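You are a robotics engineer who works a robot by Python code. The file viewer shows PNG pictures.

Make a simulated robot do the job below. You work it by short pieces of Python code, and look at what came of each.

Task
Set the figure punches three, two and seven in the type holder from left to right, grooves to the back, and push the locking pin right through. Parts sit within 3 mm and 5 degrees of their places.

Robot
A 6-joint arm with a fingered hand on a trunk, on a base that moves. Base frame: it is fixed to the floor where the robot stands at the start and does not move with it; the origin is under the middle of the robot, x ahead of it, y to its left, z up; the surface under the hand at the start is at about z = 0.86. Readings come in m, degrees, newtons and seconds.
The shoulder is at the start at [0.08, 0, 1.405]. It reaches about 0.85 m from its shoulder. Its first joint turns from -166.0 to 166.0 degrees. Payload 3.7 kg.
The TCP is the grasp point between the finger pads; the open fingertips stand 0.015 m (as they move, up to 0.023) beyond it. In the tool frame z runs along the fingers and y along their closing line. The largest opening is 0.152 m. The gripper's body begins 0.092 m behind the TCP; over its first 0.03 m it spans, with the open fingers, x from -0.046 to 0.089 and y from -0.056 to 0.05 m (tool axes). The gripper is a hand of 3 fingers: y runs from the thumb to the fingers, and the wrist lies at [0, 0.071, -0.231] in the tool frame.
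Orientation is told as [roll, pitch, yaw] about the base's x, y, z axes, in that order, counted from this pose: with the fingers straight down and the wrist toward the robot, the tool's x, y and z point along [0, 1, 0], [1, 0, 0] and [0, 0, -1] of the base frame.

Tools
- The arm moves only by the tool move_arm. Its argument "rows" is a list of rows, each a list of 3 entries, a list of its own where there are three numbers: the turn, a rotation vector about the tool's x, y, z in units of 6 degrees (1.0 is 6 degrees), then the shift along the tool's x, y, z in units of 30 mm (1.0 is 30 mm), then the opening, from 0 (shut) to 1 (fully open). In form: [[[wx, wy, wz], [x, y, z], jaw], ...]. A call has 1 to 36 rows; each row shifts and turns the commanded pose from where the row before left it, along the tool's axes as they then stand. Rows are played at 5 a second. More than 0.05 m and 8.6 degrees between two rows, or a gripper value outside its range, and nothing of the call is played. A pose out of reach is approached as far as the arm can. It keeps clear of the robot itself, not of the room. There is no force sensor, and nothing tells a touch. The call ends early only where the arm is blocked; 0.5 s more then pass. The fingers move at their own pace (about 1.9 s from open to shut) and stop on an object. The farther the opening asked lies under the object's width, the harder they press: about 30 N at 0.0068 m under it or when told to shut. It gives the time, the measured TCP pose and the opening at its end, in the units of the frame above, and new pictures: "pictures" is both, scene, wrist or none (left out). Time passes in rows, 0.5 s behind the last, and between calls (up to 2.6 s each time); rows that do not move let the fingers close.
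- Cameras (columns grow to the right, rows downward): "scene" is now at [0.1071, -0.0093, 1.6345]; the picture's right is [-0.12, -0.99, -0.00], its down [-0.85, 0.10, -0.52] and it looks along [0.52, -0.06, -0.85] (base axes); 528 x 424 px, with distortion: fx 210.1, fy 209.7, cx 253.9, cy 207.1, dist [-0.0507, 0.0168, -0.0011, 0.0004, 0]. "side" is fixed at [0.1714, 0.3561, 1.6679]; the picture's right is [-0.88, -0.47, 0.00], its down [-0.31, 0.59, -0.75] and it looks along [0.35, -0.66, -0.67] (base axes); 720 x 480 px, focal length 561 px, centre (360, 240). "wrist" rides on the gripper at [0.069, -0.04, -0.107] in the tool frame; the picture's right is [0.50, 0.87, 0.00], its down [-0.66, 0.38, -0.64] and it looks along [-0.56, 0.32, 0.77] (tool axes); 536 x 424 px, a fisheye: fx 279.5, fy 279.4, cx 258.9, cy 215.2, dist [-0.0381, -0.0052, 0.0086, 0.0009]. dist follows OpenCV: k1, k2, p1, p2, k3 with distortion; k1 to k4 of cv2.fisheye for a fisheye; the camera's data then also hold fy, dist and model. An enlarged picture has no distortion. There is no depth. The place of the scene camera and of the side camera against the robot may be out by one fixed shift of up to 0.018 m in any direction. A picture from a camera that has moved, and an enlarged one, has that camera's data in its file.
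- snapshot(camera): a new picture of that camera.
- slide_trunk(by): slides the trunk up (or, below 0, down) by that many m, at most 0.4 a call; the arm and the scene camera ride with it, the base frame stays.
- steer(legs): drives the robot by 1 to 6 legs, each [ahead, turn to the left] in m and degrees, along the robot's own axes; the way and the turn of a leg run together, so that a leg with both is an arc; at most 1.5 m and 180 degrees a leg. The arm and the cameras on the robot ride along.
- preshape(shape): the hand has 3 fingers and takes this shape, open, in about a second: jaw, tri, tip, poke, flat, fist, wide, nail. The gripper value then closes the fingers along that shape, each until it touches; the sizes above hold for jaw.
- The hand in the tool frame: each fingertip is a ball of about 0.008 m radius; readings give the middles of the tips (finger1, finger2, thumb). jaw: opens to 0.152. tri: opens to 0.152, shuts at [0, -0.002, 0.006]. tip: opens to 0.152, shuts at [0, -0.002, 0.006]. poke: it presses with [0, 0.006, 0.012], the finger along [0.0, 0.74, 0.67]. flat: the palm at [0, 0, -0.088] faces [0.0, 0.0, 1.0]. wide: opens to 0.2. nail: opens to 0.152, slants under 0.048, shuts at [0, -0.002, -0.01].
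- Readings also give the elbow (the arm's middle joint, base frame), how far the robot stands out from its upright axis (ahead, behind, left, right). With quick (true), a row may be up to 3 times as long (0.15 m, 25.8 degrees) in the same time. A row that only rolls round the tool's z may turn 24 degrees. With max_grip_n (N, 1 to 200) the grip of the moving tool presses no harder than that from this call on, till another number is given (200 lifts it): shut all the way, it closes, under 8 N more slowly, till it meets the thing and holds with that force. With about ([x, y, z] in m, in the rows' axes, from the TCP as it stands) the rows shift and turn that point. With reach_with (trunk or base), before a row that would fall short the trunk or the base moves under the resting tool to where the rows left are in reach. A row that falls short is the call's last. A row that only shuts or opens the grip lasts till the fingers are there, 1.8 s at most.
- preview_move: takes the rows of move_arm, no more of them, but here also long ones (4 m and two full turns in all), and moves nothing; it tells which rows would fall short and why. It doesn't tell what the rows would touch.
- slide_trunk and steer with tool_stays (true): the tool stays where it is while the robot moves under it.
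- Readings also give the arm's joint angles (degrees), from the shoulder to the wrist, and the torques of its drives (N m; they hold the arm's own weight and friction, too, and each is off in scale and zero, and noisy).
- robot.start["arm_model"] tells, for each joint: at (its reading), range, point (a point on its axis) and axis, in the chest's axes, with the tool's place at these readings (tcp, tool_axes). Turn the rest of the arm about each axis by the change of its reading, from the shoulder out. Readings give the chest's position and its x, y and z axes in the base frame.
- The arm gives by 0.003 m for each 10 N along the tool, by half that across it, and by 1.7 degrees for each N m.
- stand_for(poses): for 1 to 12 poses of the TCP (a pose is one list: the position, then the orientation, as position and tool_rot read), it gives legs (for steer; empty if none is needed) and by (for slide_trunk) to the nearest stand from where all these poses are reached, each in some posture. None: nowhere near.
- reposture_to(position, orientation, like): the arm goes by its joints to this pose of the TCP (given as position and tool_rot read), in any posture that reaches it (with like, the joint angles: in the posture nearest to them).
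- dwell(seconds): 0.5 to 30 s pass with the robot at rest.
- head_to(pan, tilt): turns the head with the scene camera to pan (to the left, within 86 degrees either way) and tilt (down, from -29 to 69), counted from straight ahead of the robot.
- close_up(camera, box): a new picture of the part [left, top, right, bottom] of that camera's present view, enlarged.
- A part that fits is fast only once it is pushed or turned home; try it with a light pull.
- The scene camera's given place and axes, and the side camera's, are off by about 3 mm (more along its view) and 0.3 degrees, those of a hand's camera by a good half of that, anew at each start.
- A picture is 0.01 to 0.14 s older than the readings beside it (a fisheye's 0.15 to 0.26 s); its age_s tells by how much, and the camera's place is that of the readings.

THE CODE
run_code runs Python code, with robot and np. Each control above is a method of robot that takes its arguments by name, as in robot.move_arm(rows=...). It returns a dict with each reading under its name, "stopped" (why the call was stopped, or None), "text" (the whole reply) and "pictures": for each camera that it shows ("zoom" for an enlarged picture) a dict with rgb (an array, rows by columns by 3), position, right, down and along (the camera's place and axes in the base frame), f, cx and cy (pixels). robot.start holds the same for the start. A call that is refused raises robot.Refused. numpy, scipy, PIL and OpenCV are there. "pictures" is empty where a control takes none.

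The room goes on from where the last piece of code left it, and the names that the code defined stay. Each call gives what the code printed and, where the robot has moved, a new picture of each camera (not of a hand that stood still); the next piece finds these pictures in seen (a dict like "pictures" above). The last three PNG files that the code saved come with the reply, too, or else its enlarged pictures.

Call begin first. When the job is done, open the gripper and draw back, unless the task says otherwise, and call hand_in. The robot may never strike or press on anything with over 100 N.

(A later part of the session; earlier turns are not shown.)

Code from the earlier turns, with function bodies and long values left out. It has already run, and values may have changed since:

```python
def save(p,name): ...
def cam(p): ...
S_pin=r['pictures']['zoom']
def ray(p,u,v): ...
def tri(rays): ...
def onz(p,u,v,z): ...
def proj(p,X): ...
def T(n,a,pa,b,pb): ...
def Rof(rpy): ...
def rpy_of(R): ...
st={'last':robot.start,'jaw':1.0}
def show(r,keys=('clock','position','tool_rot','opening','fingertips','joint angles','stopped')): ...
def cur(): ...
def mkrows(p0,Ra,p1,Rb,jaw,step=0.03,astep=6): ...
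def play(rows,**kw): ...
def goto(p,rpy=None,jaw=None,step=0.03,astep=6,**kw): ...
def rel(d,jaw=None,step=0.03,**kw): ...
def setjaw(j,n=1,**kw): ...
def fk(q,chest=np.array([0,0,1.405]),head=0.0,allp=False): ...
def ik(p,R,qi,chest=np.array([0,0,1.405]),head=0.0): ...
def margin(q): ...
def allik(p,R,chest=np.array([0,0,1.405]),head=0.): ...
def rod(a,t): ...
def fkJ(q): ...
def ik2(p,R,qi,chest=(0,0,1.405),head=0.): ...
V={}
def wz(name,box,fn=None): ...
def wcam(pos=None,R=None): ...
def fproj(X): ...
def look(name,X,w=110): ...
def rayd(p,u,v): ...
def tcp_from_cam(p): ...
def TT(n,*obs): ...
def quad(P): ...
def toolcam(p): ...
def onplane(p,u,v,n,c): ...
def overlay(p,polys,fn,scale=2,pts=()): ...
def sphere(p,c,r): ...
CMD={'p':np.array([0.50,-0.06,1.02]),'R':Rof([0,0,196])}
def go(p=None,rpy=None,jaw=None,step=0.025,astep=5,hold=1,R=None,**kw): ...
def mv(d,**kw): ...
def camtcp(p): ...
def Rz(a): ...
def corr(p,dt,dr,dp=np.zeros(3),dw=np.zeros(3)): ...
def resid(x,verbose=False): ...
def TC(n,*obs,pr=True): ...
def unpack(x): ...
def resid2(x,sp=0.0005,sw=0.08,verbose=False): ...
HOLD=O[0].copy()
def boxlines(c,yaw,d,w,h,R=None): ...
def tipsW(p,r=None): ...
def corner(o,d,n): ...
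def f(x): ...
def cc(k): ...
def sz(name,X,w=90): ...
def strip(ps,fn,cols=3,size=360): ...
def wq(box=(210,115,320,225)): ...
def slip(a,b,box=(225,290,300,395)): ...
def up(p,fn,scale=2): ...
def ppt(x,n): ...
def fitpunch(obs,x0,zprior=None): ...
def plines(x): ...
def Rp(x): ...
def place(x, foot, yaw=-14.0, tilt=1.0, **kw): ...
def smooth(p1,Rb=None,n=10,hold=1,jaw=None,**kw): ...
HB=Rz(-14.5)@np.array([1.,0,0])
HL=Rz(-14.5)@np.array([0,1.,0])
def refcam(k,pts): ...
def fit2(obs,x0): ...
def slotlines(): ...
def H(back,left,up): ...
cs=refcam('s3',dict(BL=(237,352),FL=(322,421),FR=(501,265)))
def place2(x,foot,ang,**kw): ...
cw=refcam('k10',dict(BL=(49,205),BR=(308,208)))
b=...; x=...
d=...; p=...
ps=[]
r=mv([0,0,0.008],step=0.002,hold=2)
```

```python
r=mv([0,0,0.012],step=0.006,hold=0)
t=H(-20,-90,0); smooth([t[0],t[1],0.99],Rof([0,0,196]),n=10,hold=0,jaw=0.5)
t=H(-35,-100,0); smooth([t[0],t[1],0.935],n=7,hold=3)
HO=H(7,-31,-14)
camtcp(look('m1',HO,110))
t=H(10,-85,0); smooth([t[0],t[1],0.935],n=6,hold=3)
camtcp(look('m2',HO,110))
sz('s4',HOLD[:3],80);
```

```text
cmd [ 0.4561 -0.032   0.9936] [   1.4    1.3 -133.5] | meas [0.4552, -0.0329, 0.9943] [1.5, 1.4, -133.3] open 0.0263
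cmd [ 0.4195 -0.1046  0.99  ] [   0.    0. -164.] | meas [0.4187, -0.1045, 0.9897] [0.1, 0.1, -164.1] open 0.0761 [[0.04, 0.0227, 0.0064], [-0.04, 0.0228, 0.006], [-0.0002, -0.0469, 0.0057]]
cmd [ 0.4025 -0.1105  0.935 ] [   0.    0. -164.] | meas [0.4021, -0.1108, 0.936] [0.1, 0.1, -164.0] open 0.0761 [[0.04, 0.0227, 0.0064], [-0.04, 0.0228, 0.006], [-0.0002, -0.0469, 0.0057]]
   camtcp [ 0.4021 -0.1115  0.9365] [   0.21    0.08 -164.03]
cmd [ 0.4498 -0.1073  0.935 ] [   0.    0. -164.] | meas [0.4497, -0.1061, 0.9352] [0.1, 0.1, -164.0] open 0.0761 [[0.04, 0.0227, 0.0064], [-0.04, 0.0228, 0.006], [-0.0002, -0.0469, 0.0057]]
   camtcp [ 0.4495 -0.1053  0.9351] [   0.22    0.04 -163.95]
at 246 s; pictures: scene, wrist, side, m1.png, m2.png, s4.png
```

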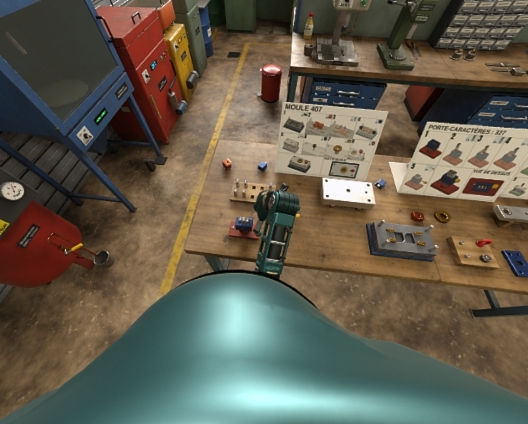

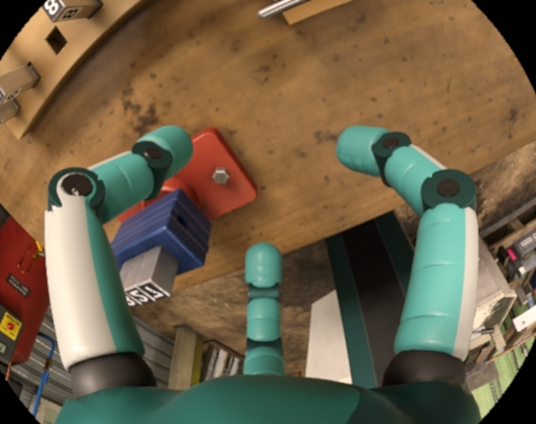

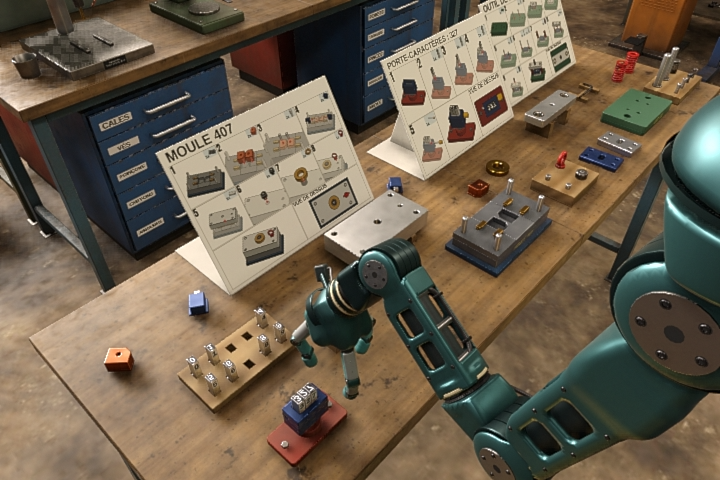

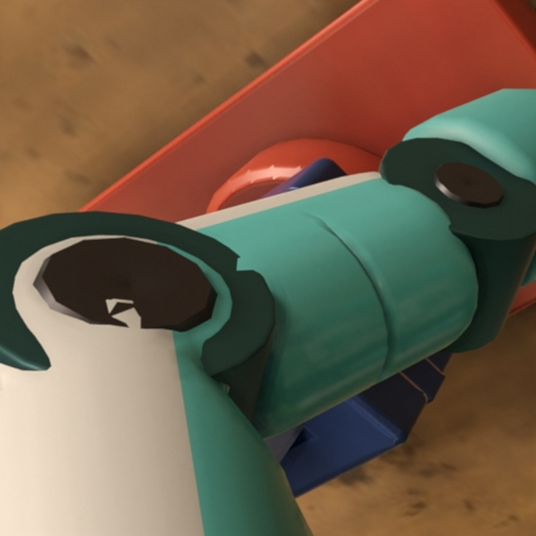

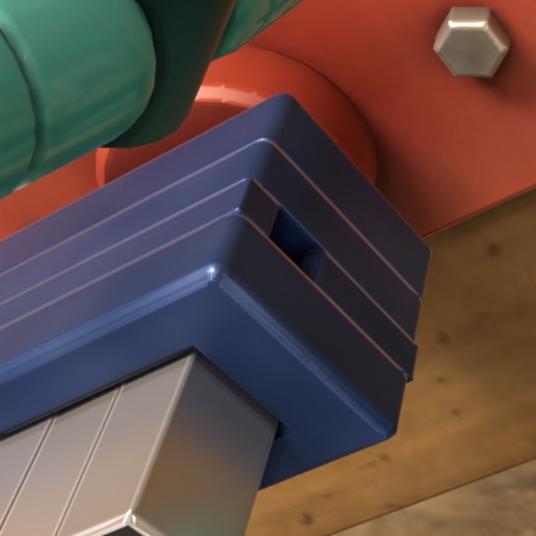

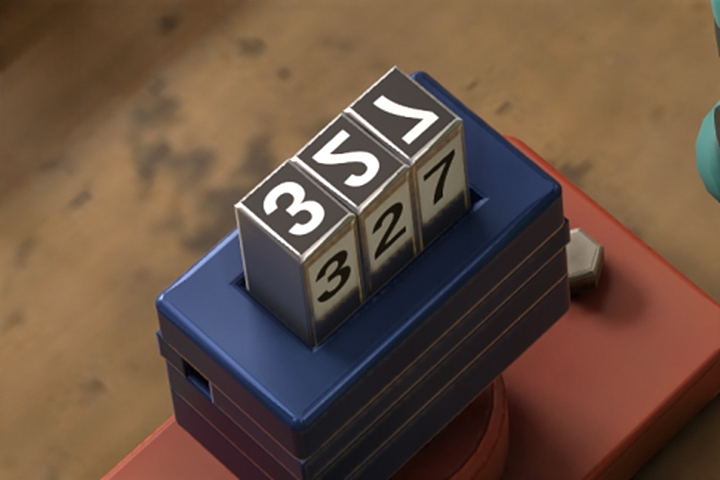

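```python
t=H(5,-115,0); smooth([t[0],t[1],0.94],Rof([0,0,183]),n=7,hold=3); print(st['last']['joint angles'])
camtcp(look('m3',HO,90))
PIN0=np.array([0.499,-0.215,0.887])
smooth([0.485,-0.19,0.965],Rof([0,0,196]),n=9,hold=3,jaw=0.8)
camtcp(look('p1',PIN0+0.012*HL,170))
smooth([0.52,-0.23,0.945],Rof([0,0,210]),n=9,hold=3)
camtcp(look('p2',PIN0+0.012*HL,190))
```

```text
cmd [ 0.4374 -0.1351  0.94  ] [   0.    0. -177.] | meas [0.4372, -0.1363, 0.9403] [-0.2, 0.3, -176.7] open 0.0761 [[0.04, 0.0227, 0.0064], [-0.04, 0.0228, 0.006], [-0.0002, -0.0469, 0.0057]]
[26.0, 8.1, 0.0, 116.1, 18.5, -88.0, 156.1]
   camtcp [ 0.4369 -0.1344  0.9414] [  -0.07    0.2  -176.67]
cmd [ 0.485 -0.19   0.965] [   0.    0. -164.] | meas [0.4846, -0.1909, 0.9668] [-0.3, 0.1, -163.9] open 0.119 [[0.0589, 0.0341, 0.006], [-0.0593, 0.0339, 0.0061], [0.0, -0.0688, 0.0056]]
   camtcp [ 0.4839 -0.1906  0.9668] [  -0.28   -0.04 -163.91]
cmd [ 0.52  -0.23   0.945] [   0.    0. -150.] | meas [0.5204, -0.2291, 0.9456] [-0.1, -0.2, -150.1] open 0.119 [[0.0589, 0.0341, 0.006], [-0.0593, 0.0339, 0.0061], [0.0, -0.0688, 0.0056]]
   camtcp [ 0.5201 -0.2298  0.9466] [  -0.17   -0.27 -150.04]
at 253 s; pictures: scene, wrist, side, m3.png, p1.png, p2.png
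```

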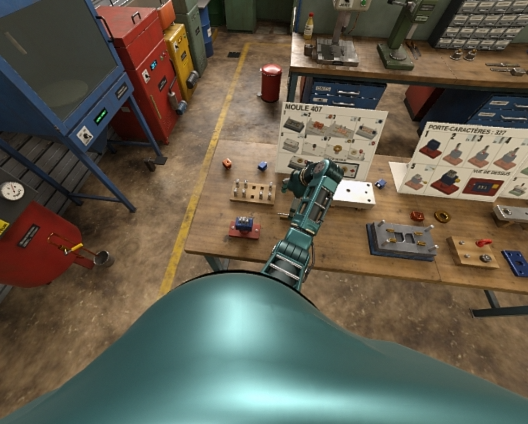

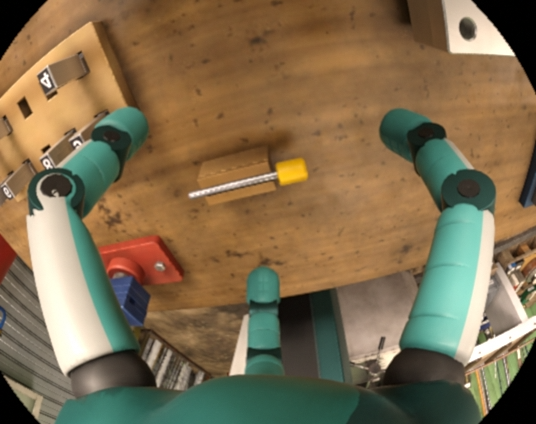

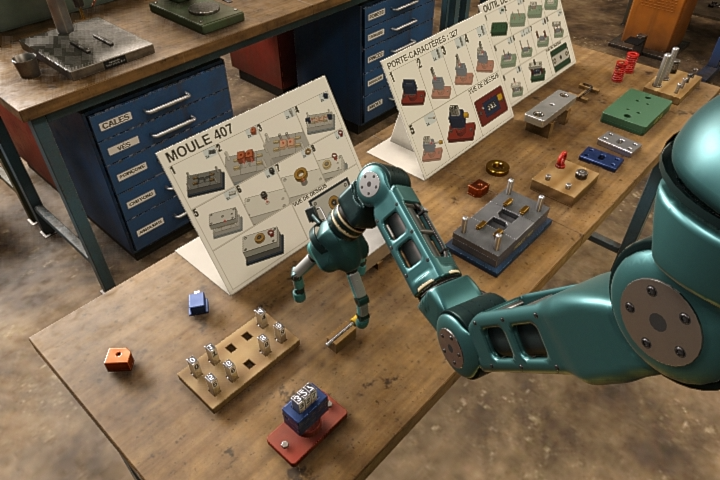

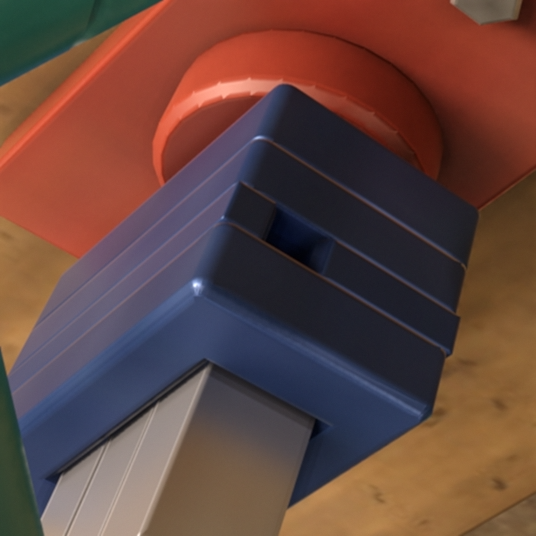

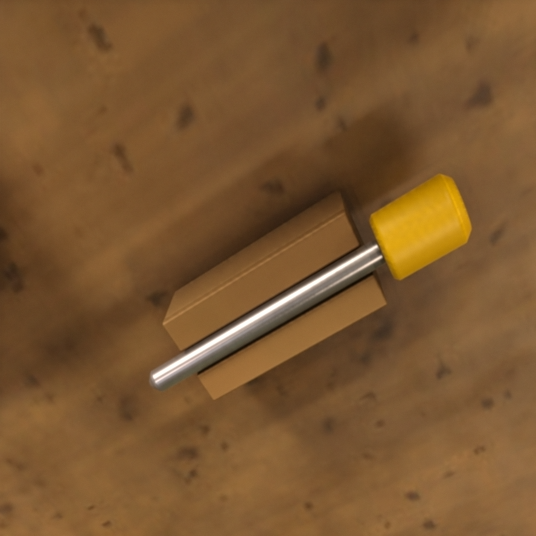

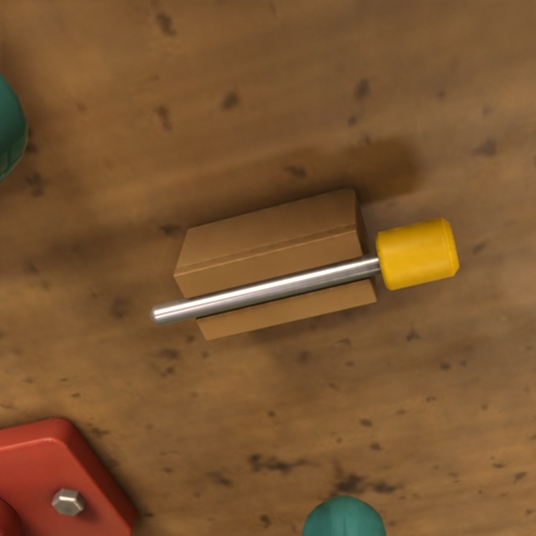

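```python
c2=refcam('m2',dict(BR=(193,347),FR=(291,432))); c3_=refcam('m3',dict(BR=(206,359),FR=(331,425)))
def Hc_(X): d=np.array(X)-HOLD[:3]; return np.round(np.array([d@HB,d@HL,d[2]])*1000,1)
for n,a,b in (('bot back',(280,205),(277,203)),('bot front',(327,252),(336,240)),('top front',(315,284),(322,275)),('top back',(269,237),(264,240))):
    X,e=tri([ray(c2,*a),ray(c3_,*b)]); print(n,Hc_(X),np.round(e,4),[Hc_(onplane(c,*uv,HL,HL@H(0,-30.6,0))) for c,uv in((c2,a),(c3_,b))])
cs4=refcam('s4',dict(BL=(230,282),FL=(315,351),FR=(490,196)))
for uv in ((182,358),(212,384),(215,403),(186,379)): print('left hole',Hc_(onplane(cs4,*uv,HL,HL@H(0,30.6,0))))
for k,uv in (('h4',(55,247)),('h4',(504,246)),('h6',(38,219)),('h6',(533,300))): print('outer',Hc_(onz(cc(k),*uv,HOLD[2]-0.001)))
V['sp']=S_pin
tip=TC('tip',('p1',152,383),('p2',152,316),('sp',214,360))
neck=TC('neck',('p1',381,252),('p2',381,264),('sp',422,186))
kend=TC('kend',('p1',459,205),('p2',454,246),('sp',483,136))
print(np.linalg.norm(tip-neck),np.linalg.norm(kend-neck),np.degrees(np.arctan2(*(tip-kend)[[1,0]]))-90)
B=[TC('BR',('p1',347,214),('p2',358,229),('sp',374,168)),TC('FR',('p1',387,302),('p2',377,300),('sp',450,221)),TC('FL',('p1',213,399),('p2',206,339),('sp',288,360)),TC('BL',('p1',164,326),('p2',175,277),('sp',213,301))]
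BLK=quad(B); TC('table',('p1',341,189),('p2',354,186))
```

```text
m2 cam shift mm [-1.28 -2.4  -0.89] res [-1.9 -2.2  3.3  1.9]
m3 cam shift mm [-0.65 -2.45 -2.2 ] res [-2.1 -2.6  3.   1.5]
bot back [ 13.  -32.3 -16.8] [0.0001 0.0001] [array([ 11.9, -30.6, -19.2]), array([ 12.3, -30.6, -18.3])]
bot front [  4. -33. -16.] [0. 0.] [array([  2.1, -30.6, -19.3]), array([  2.9, -30.6, -18.2])]
top front [  3.9 -32.4 -10.2] [0. 0.] [array([  2.5, -30.6, -12.5]), array([  3.2, -30.6, -11.8])]
top back [ 12.7 -32.  -10.7] [0.0002 0.0002] [array([ 11.8, -30.6, -12.7]), array([ 12.1, -30.6, -11.8])]
s4 cam shift mm [-0.15  0.13 -0.48] res [ 4.5 -0.4 -0.8  0.6 -3.6  0.1]
left hole [ 13.6  30.6 -15.7]
left hole [  6.   30.6 -15.3]
left hole [  5.9  30.6 -21.3]
left hole [ 13.4  30.6 -22.1]
outer [17.3 30.2 -1. ]
outer [-17.7 -31.4  -1. ]
outer [18.7 31.  -1. ]
outer [-16.5 -30.6  -1. ]
tip [ 0.5096 -0.1618  0.8889] [0.9 1.2 2.1]
neck [ 0.4922 -0.2271  0.8887] [1.  0.9 1.8]
kend [ 0.4871 -0.2467  0.8884] [1.4 0.9 2.3]
0.06759968349420863 0.020260097878161704 -14.859515329260915
BR [ 0.5044 -0.2267  0.8887] [0.8 1.  1.7]
FR [ 0.4819 -0.2208  0.8886] [1.1 1.1 2.2]
FL [ 0.495  -0.1699  0.8884] [0.9 0.9 1.8]
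BL [ 0.5174 -0.176   0.8893] [0.7 0.8 1.4]
  centre [ 0.4997 -0.1983  0.8888] depth 0.0233 width 0.0525 yaw -14.9 -14.4
table [ 0.5055 -0.2261  0.8638] [0.3 0.3]
at 253 s; pictures: none, as the robot has not moved
```

```python
PLd=Rz(-14.8)@np.array([0,1.,0]); PBd=Rz(-14.8)@np.array([1.,0,0])
K=(neck+kend)/2
g=K-0.0045*PLd
smooth([g[0],g[1],0.935],Rof([0,0,195.2]),n=8,hold=4,jaw=0.16)
smooth([g[0],g[1],0.915],n=5,hold=3); print(st['last']['joint angles'])
def cyl(p,a,b,r):
    a=np.array(a);b=np.array(b);d=(b-a)/np.linalg.norm(b-a);u=np.cross(d,a-p['position']);u/=np.linalg.norm(u);v=np.cross(d,u)
    ring=lambda c:[c+r*(np.cos(t)*u+np.sin(t)*v) for t in np.linspace(0,2*np.pi,30)]
    return [ring(a),ring(b),[a+r*u,b+r*u],[a-r*u,b-r*u]]
def pinlines(p,tip,neck,kend): return [(l,'red') for l in cyl(p,tip,neck,0.003)+cyl(p,neck,kend,0.008)]
p=wz('g9',[190,110,330,250]); camtcp(p); q=cc('g9')
overlay(q,pinlines(q,tip,neck,kend)+[(l,'yellow') for l in boxlines(BLK,-14.8,.0233,.0525,0.025)]+[(sphere(q,t,0.008),'blue') for t in tipsW(p)],'g9.png')
sz('s5',K+0.02*PLd,110);
```

```text
cmd [ 0.4885 -0.2413  0.935 ] [   0.     0.  -164.8] | meas [0.4875, -0.2428, 0.9351] [-0.2, 0.0, -164.6] open 0.0242 [[0.0176, 0.0106, 0.0059], [-0.0172, 0.0101, 0.0056], [-0.0001, -0.0206, 0.0071]]
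cmd [ 0.4885 -0.2413  0.915 ] [   0.     0.  -164.8] | meas [0.4882, -0.2411, 0.9166] [-0.2, 0.0, -164.5] open 0.0243 [[0.0176, 0.0106, 0.0059], [-0.0175, 0.0101, 0.0058], [-0.0001, -0.0216, 0.0059]]
[37.6, 24.1, 0.0, 86.1, 31.2, -84.4, 131.2]
   camtcp [ 0.4876 -0.243   0.917 ] [  -0.31   -0.05 -164.52]
at 258 s; pictures: scene, wrist, side, g9.png, s5.png
```

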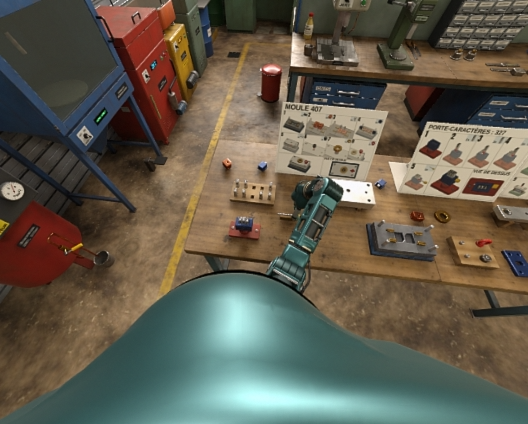

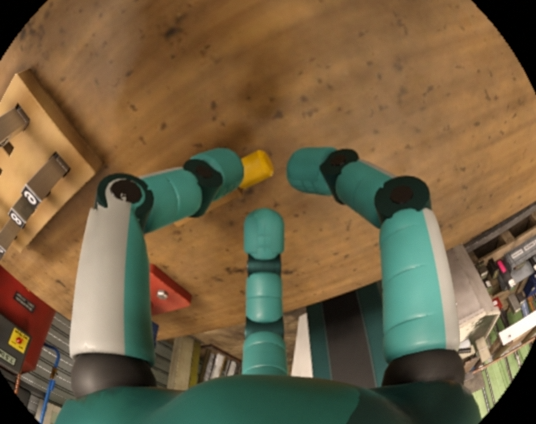

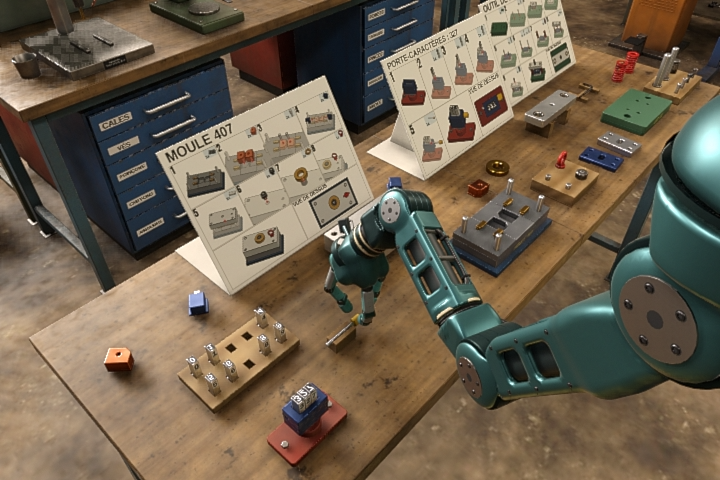

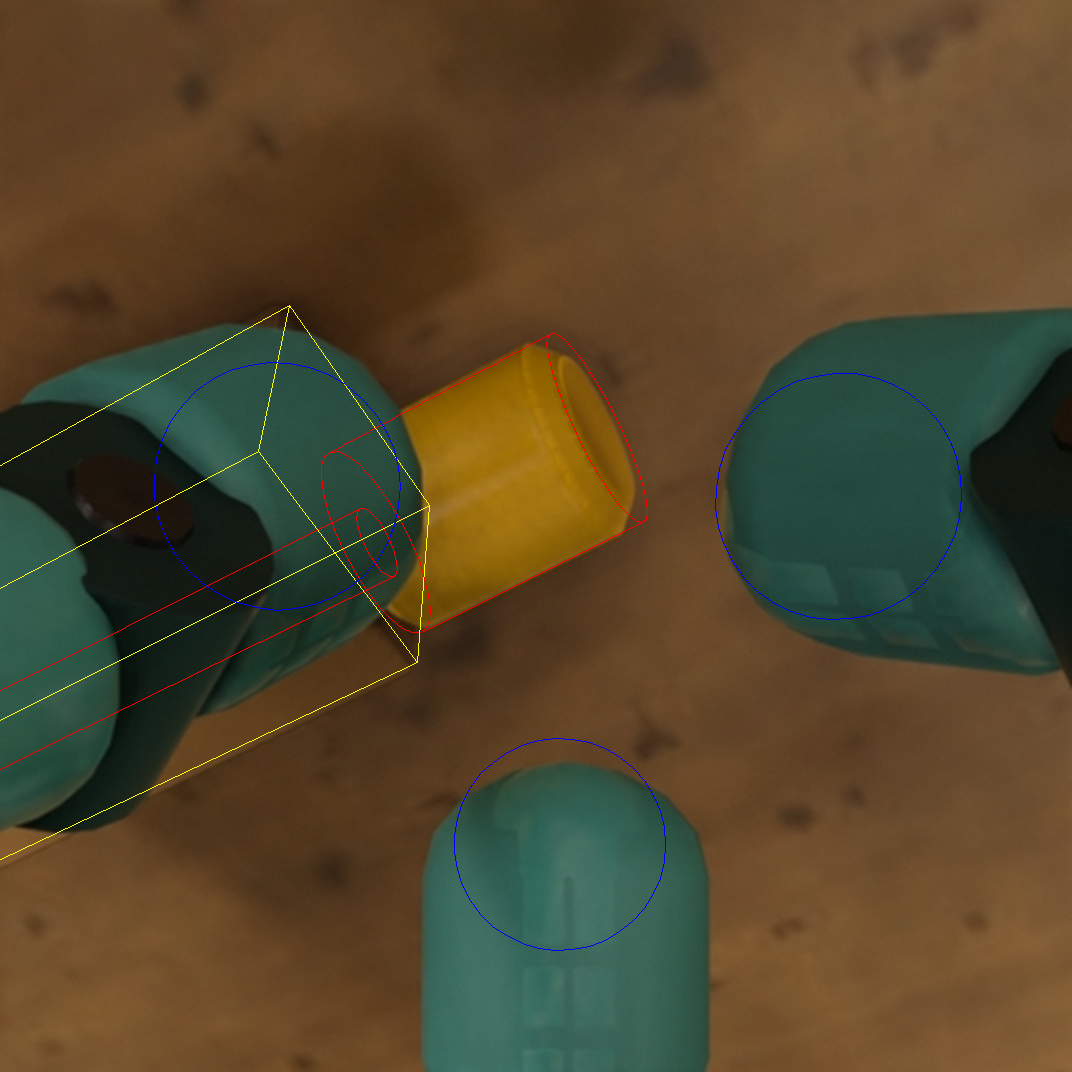

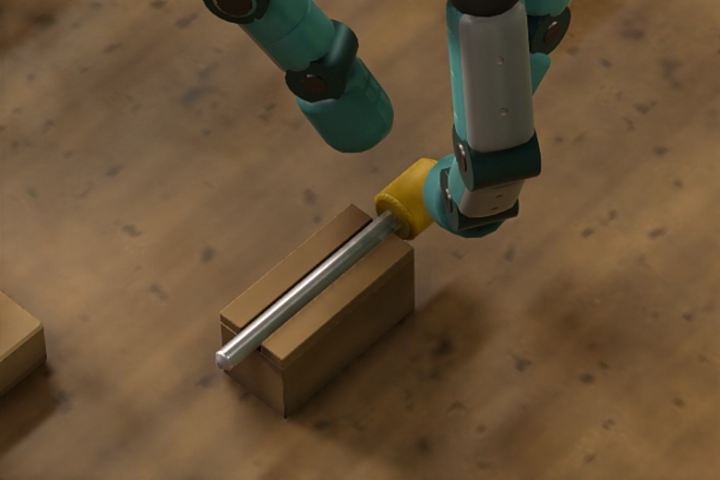

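```python
t=CMD['p']+0.0012*PLd+0.0003*PBd
r=go([t[0],t[1],0.892],step=0.003,hold=3); print(r['fingertips'],r['joint torques'])
p=wz('g10',[190,110,330,250]); a,_=camtcp(p); q=cc('g10'); print('rel knob',(a-K)@PBd,(a-K)@PLd,(a-K)[2])
overlay(q,pinlines(q,tip,neck,kend)+[(l,'yellow') for l in boxlines(BLK,-14.8,.0233,.0525,0.025)]+[(sphere(q,t,0.008),'blue') for t in tipsW(p)],'g10.png')
sz('s5',K+0.02*PLd,110);
```

```text
cmd [ 0.4891 -0.2402  0.892 ] [   0.     0.  -164.8] | meas [0.4878, -0.2398, 0.8942] [-0.2, 0.0, -164.5] open 0.0243
[[0.0176, 0.0106, 0.0059], [-0.0175, 0.0101, 0.0058], [-0.0001, -0.0216, 0.0059]] [0.35, 17.68, -0.42, 4.23, 0.65, 0.5, -0.1]
   camtcp [ 0.4881 -0.2413  0.8943] [  -0.3     0.02 -164.49]
rel knob -0.00038927677991338564 -0.004601753658449348 0.00581490538998064
at 260 s; pictures: scene, wrist, side, g10.png, s5.png
```

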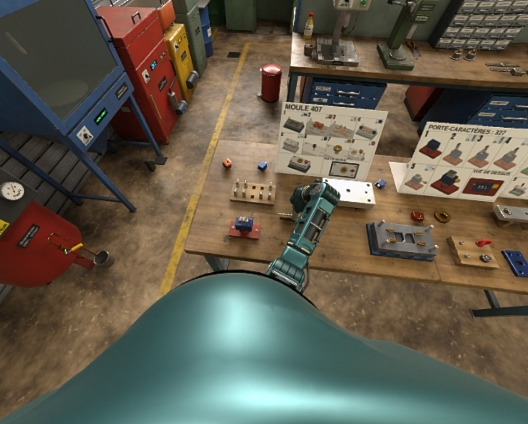

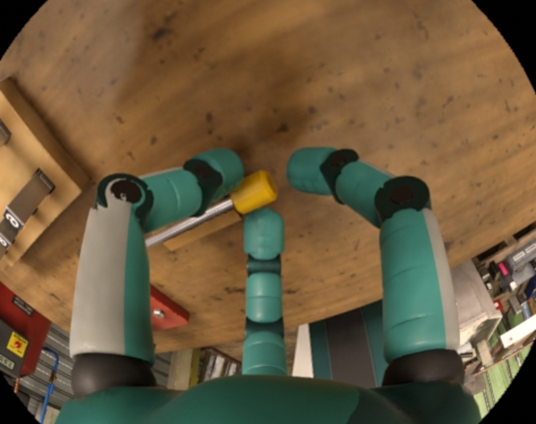

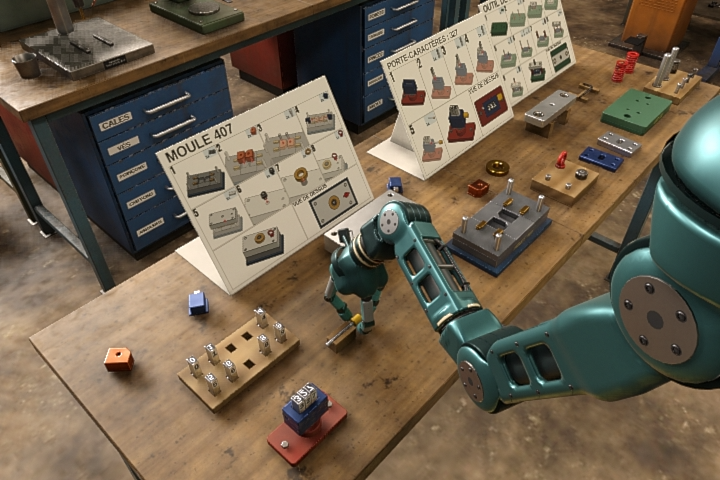

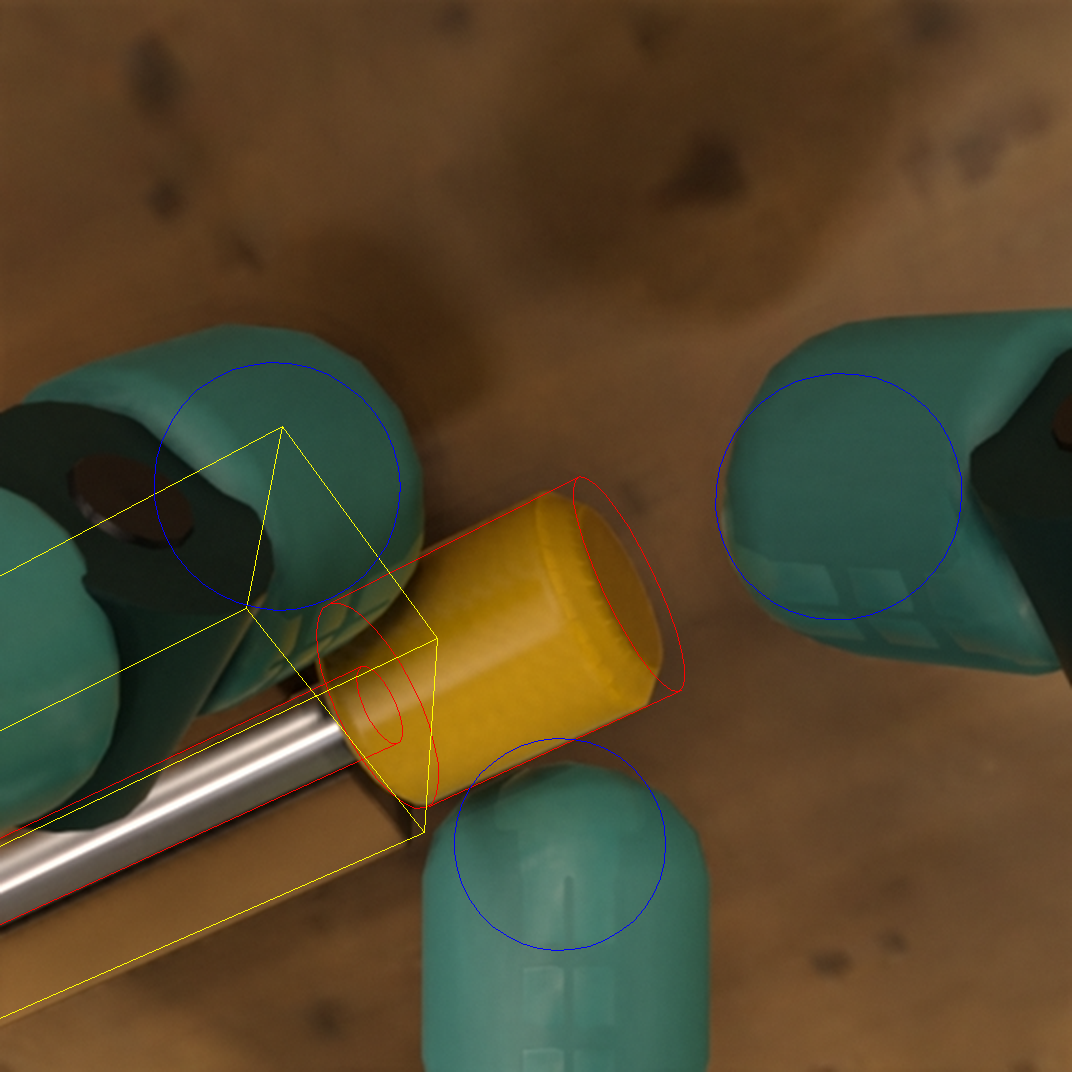

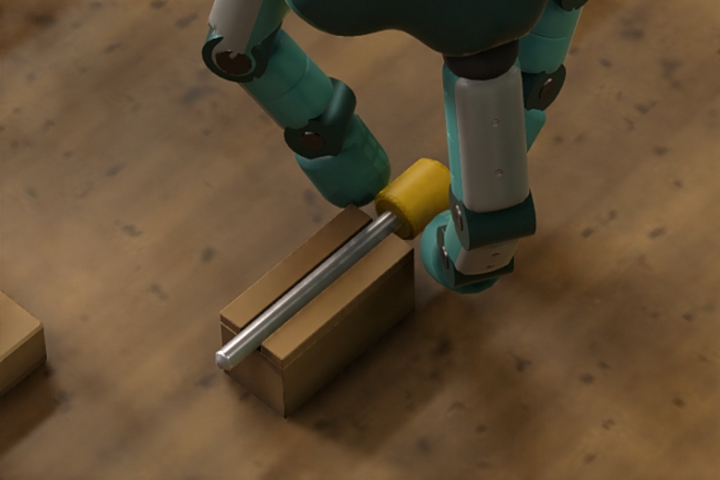

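```python
r=mv([0,0,-0.0022],step=0.0012,hold=2)
ps=[wq((150,130,320,270))]; a,_=camtcp(ps[-1]); print('rel knob',(a-K)@PBd,(a-K)@PLd,(a-K)[2])
r=setjaw(0.10,5); print(r['opening'],r['fingertips']); ps.append(wq((150,130,320,270)))
strip(ps,'a.png',2,536)
sz('s5',K+0.02*PLd,110);
```

```text
cmd [ 0.4891 -0.2402  0.8898] [   0.     0.  -164.8] | meas [0.488, -0.2406, 0.8916] [-0.2, 0.0, -164.5] open 0.0243
   camtcp [ 0.4868 -0.2416  0.8908] [  -0.28   -0.05 -164.47]
rel knob -0.0015994093069601433 -0.00522715036437065 0.002234048253840659
0.0184 [[0.006, 0.0031, 0.002], [-0.0134, 0.0078, 0.0045], [-0.0001, -0.0156, 0.0036]]
at 263 s; pictures: scene, wrist, side, a.png, s5.png
```

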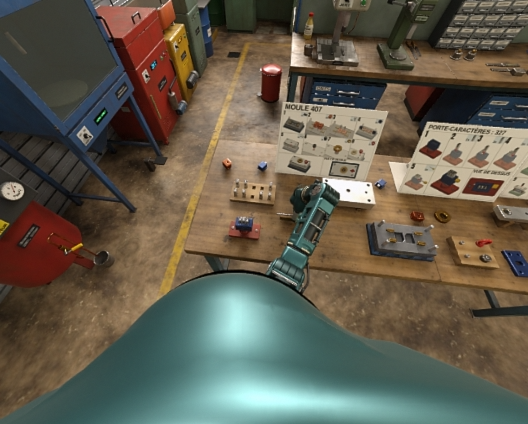

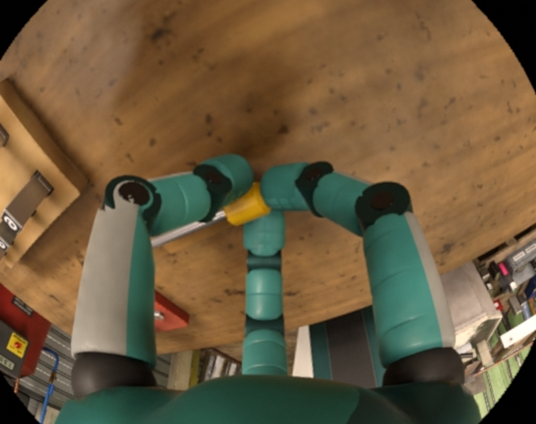

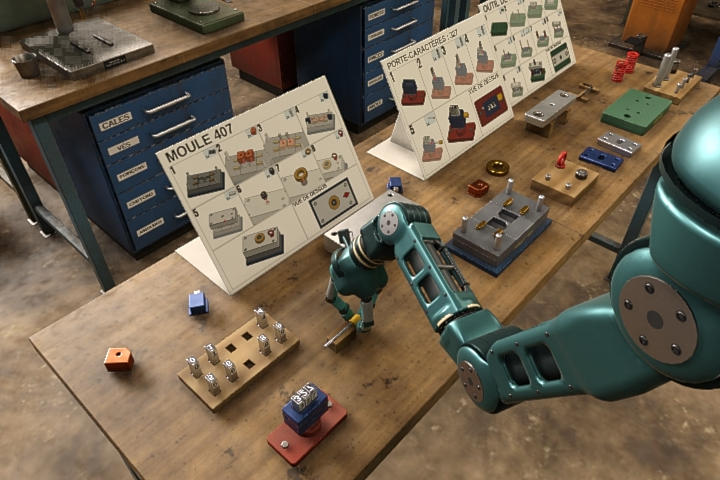

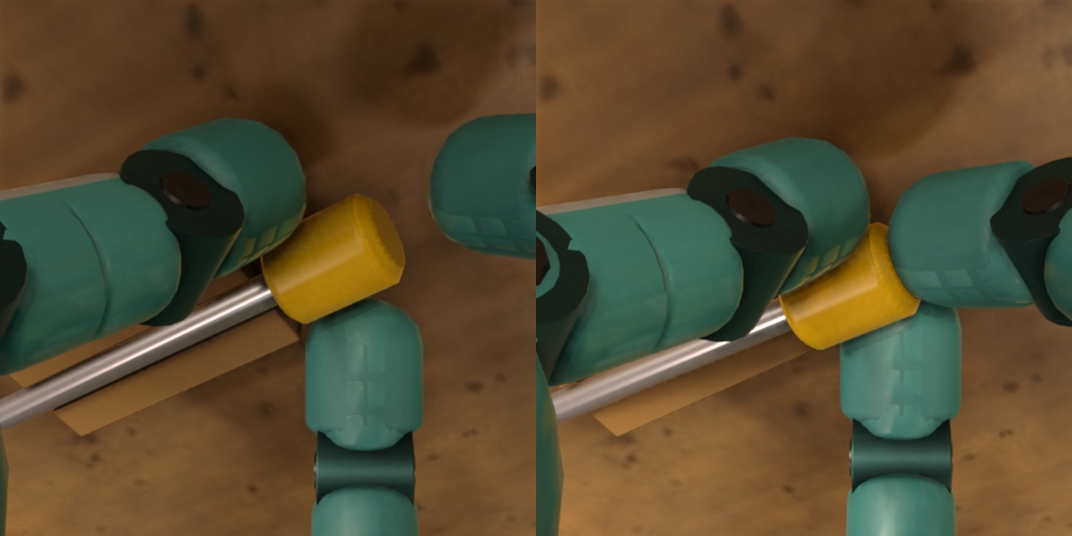

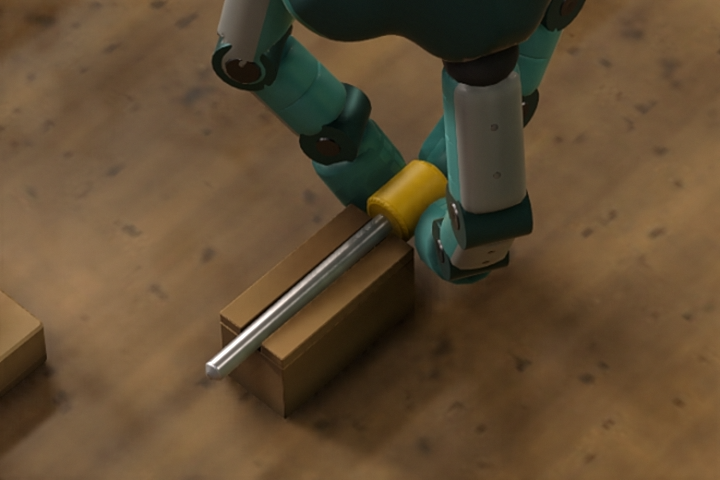

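```python
V['q1']=ps[-1]
r=robot.dwell(seconds=1.5); st['last']=r; print(r['opening'],r['fingertips']); p=wq((150,130,320,270)); V['q2']=p
print(slip(V['q1'],p,(250,270,370,350)))
up(p,'a.png'); sz('s5',K+0.025*PLd,80); up(V['s5'],'s5.png')
```

```text
0.0191 [[0.0061, 0.0042, 0.0014], [-0.0132, 0.0086, 0.0038], [-0.0001, -0.0156, 0.0036]]
(-1, 1, 0.99)
at 264 s; pictures: scene, wrist, side, a.png, s5.png
```

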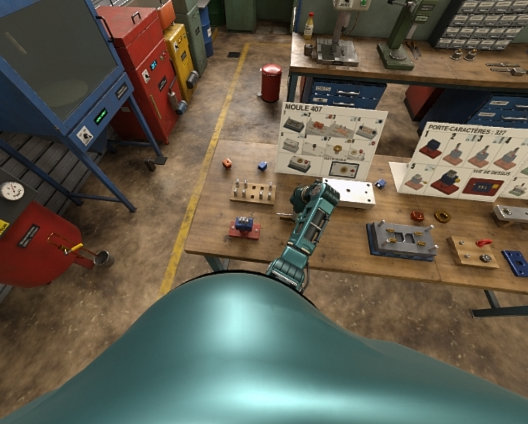

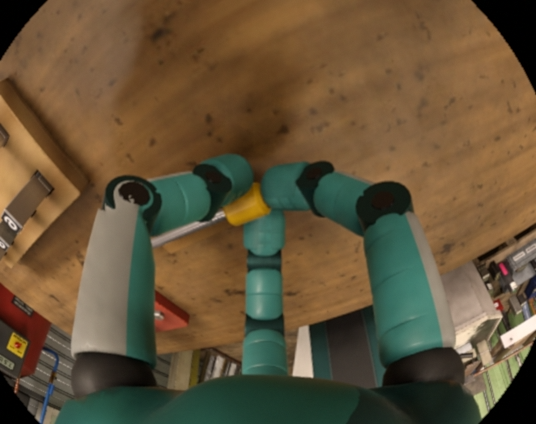

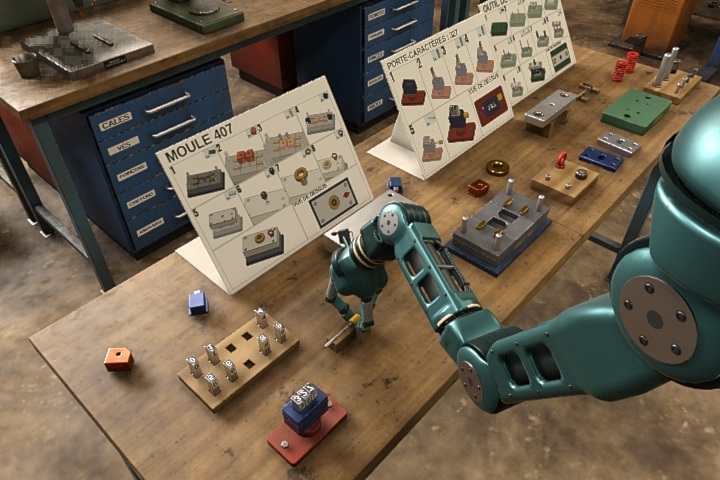

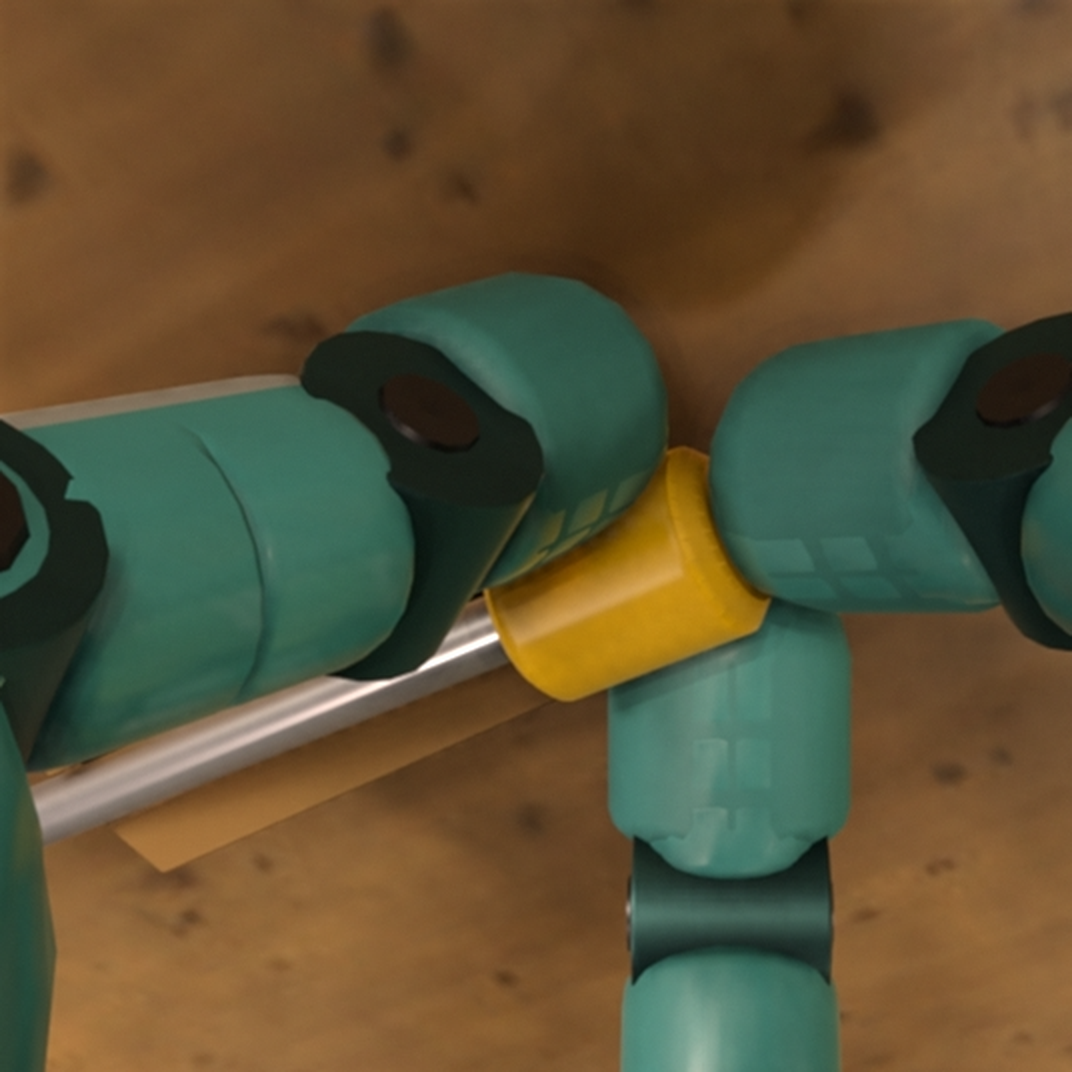

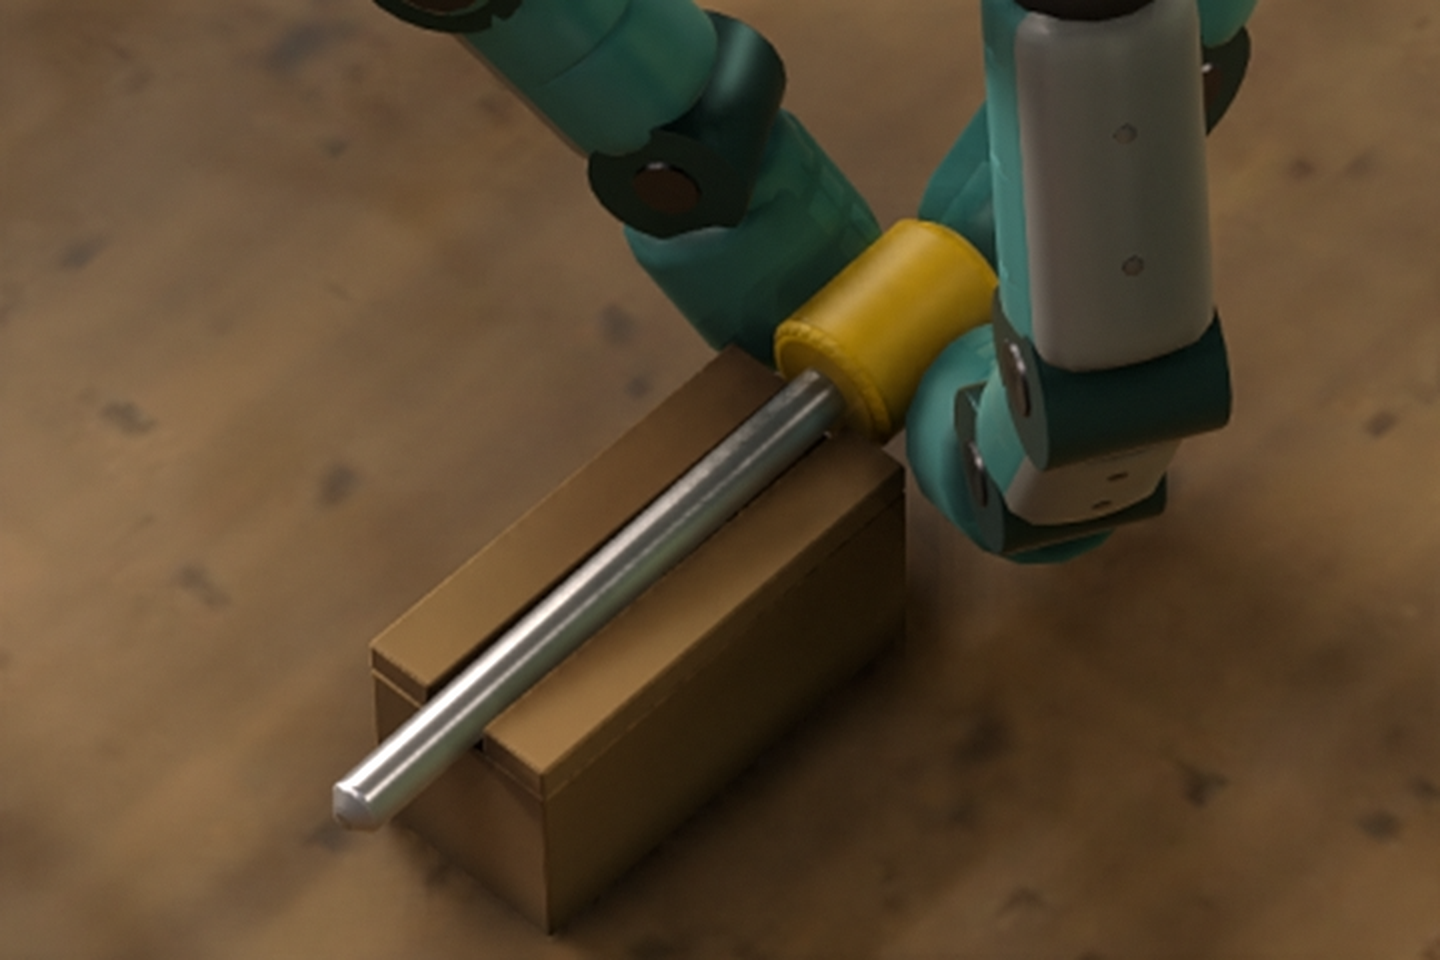

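```python
ps=[]; WB=(150,130,320,270)
for d in (0.004,0.004,0.0):
    r=mv([0,0,d],step=0.0015,hold=1 if d else 6); p=wq(WB); ps.append(p); print(r['fingertips'],slip(V['q2'],p,(250,270,370,350)),slip(V['q2'],p,(25,365,85,415)))
    if abs(slip(V['q2'],p,(250,270,370,350))[1])>8: break
strip(ps,'a.png',3,480)
sz('s5',K+0.025*PLd,80);
```

```text
cmd [ 0.4891 -0.2402  0.8938] [   0.     0.  -164.8] | meas [0.4895, -0.2412, 0.8943] [-0.2, 0.0, -164.5] open 0.019
[[0.0053, 0.0046, 0.0022], [-0.0132, 0.0086, 0.0038], [-0.0005, -0.0161, 0.0052]] (0, 0, 1.0) (0, -1, 0.97)
cmd [ 0.4891 -0.2402  0.8978] [   0.     0.  -164.8] | meas [0.4886, -0.2422, 0.8975] [-0.2, 0.0, -164.5] open 0.0186
[[0.0053, 0.0046, 0.0022], [-0.0137, 0.008, 0.0054], [-0.0001, -0.0153, 0.0046]] (0, 0, 0.99) (0, -1, 0.97)
cmd [ 0.4891 -0.2402  0.8978] [   0.     0.  -164.8] | meas [0.4887, -0.2423, 0.898] [-0.2, 0.0, -164.5] open 0.0187
[[0.0053, 0.0046, 0.0022], [-0.0137, 0.008, 0.0054], [-0.0001, -0.0153, 0.0046]] (0, 0, 0.99) (-2, 0, 0.97)
at 269 s; pictures: scene, wrist, side, a.png, s5.png
```

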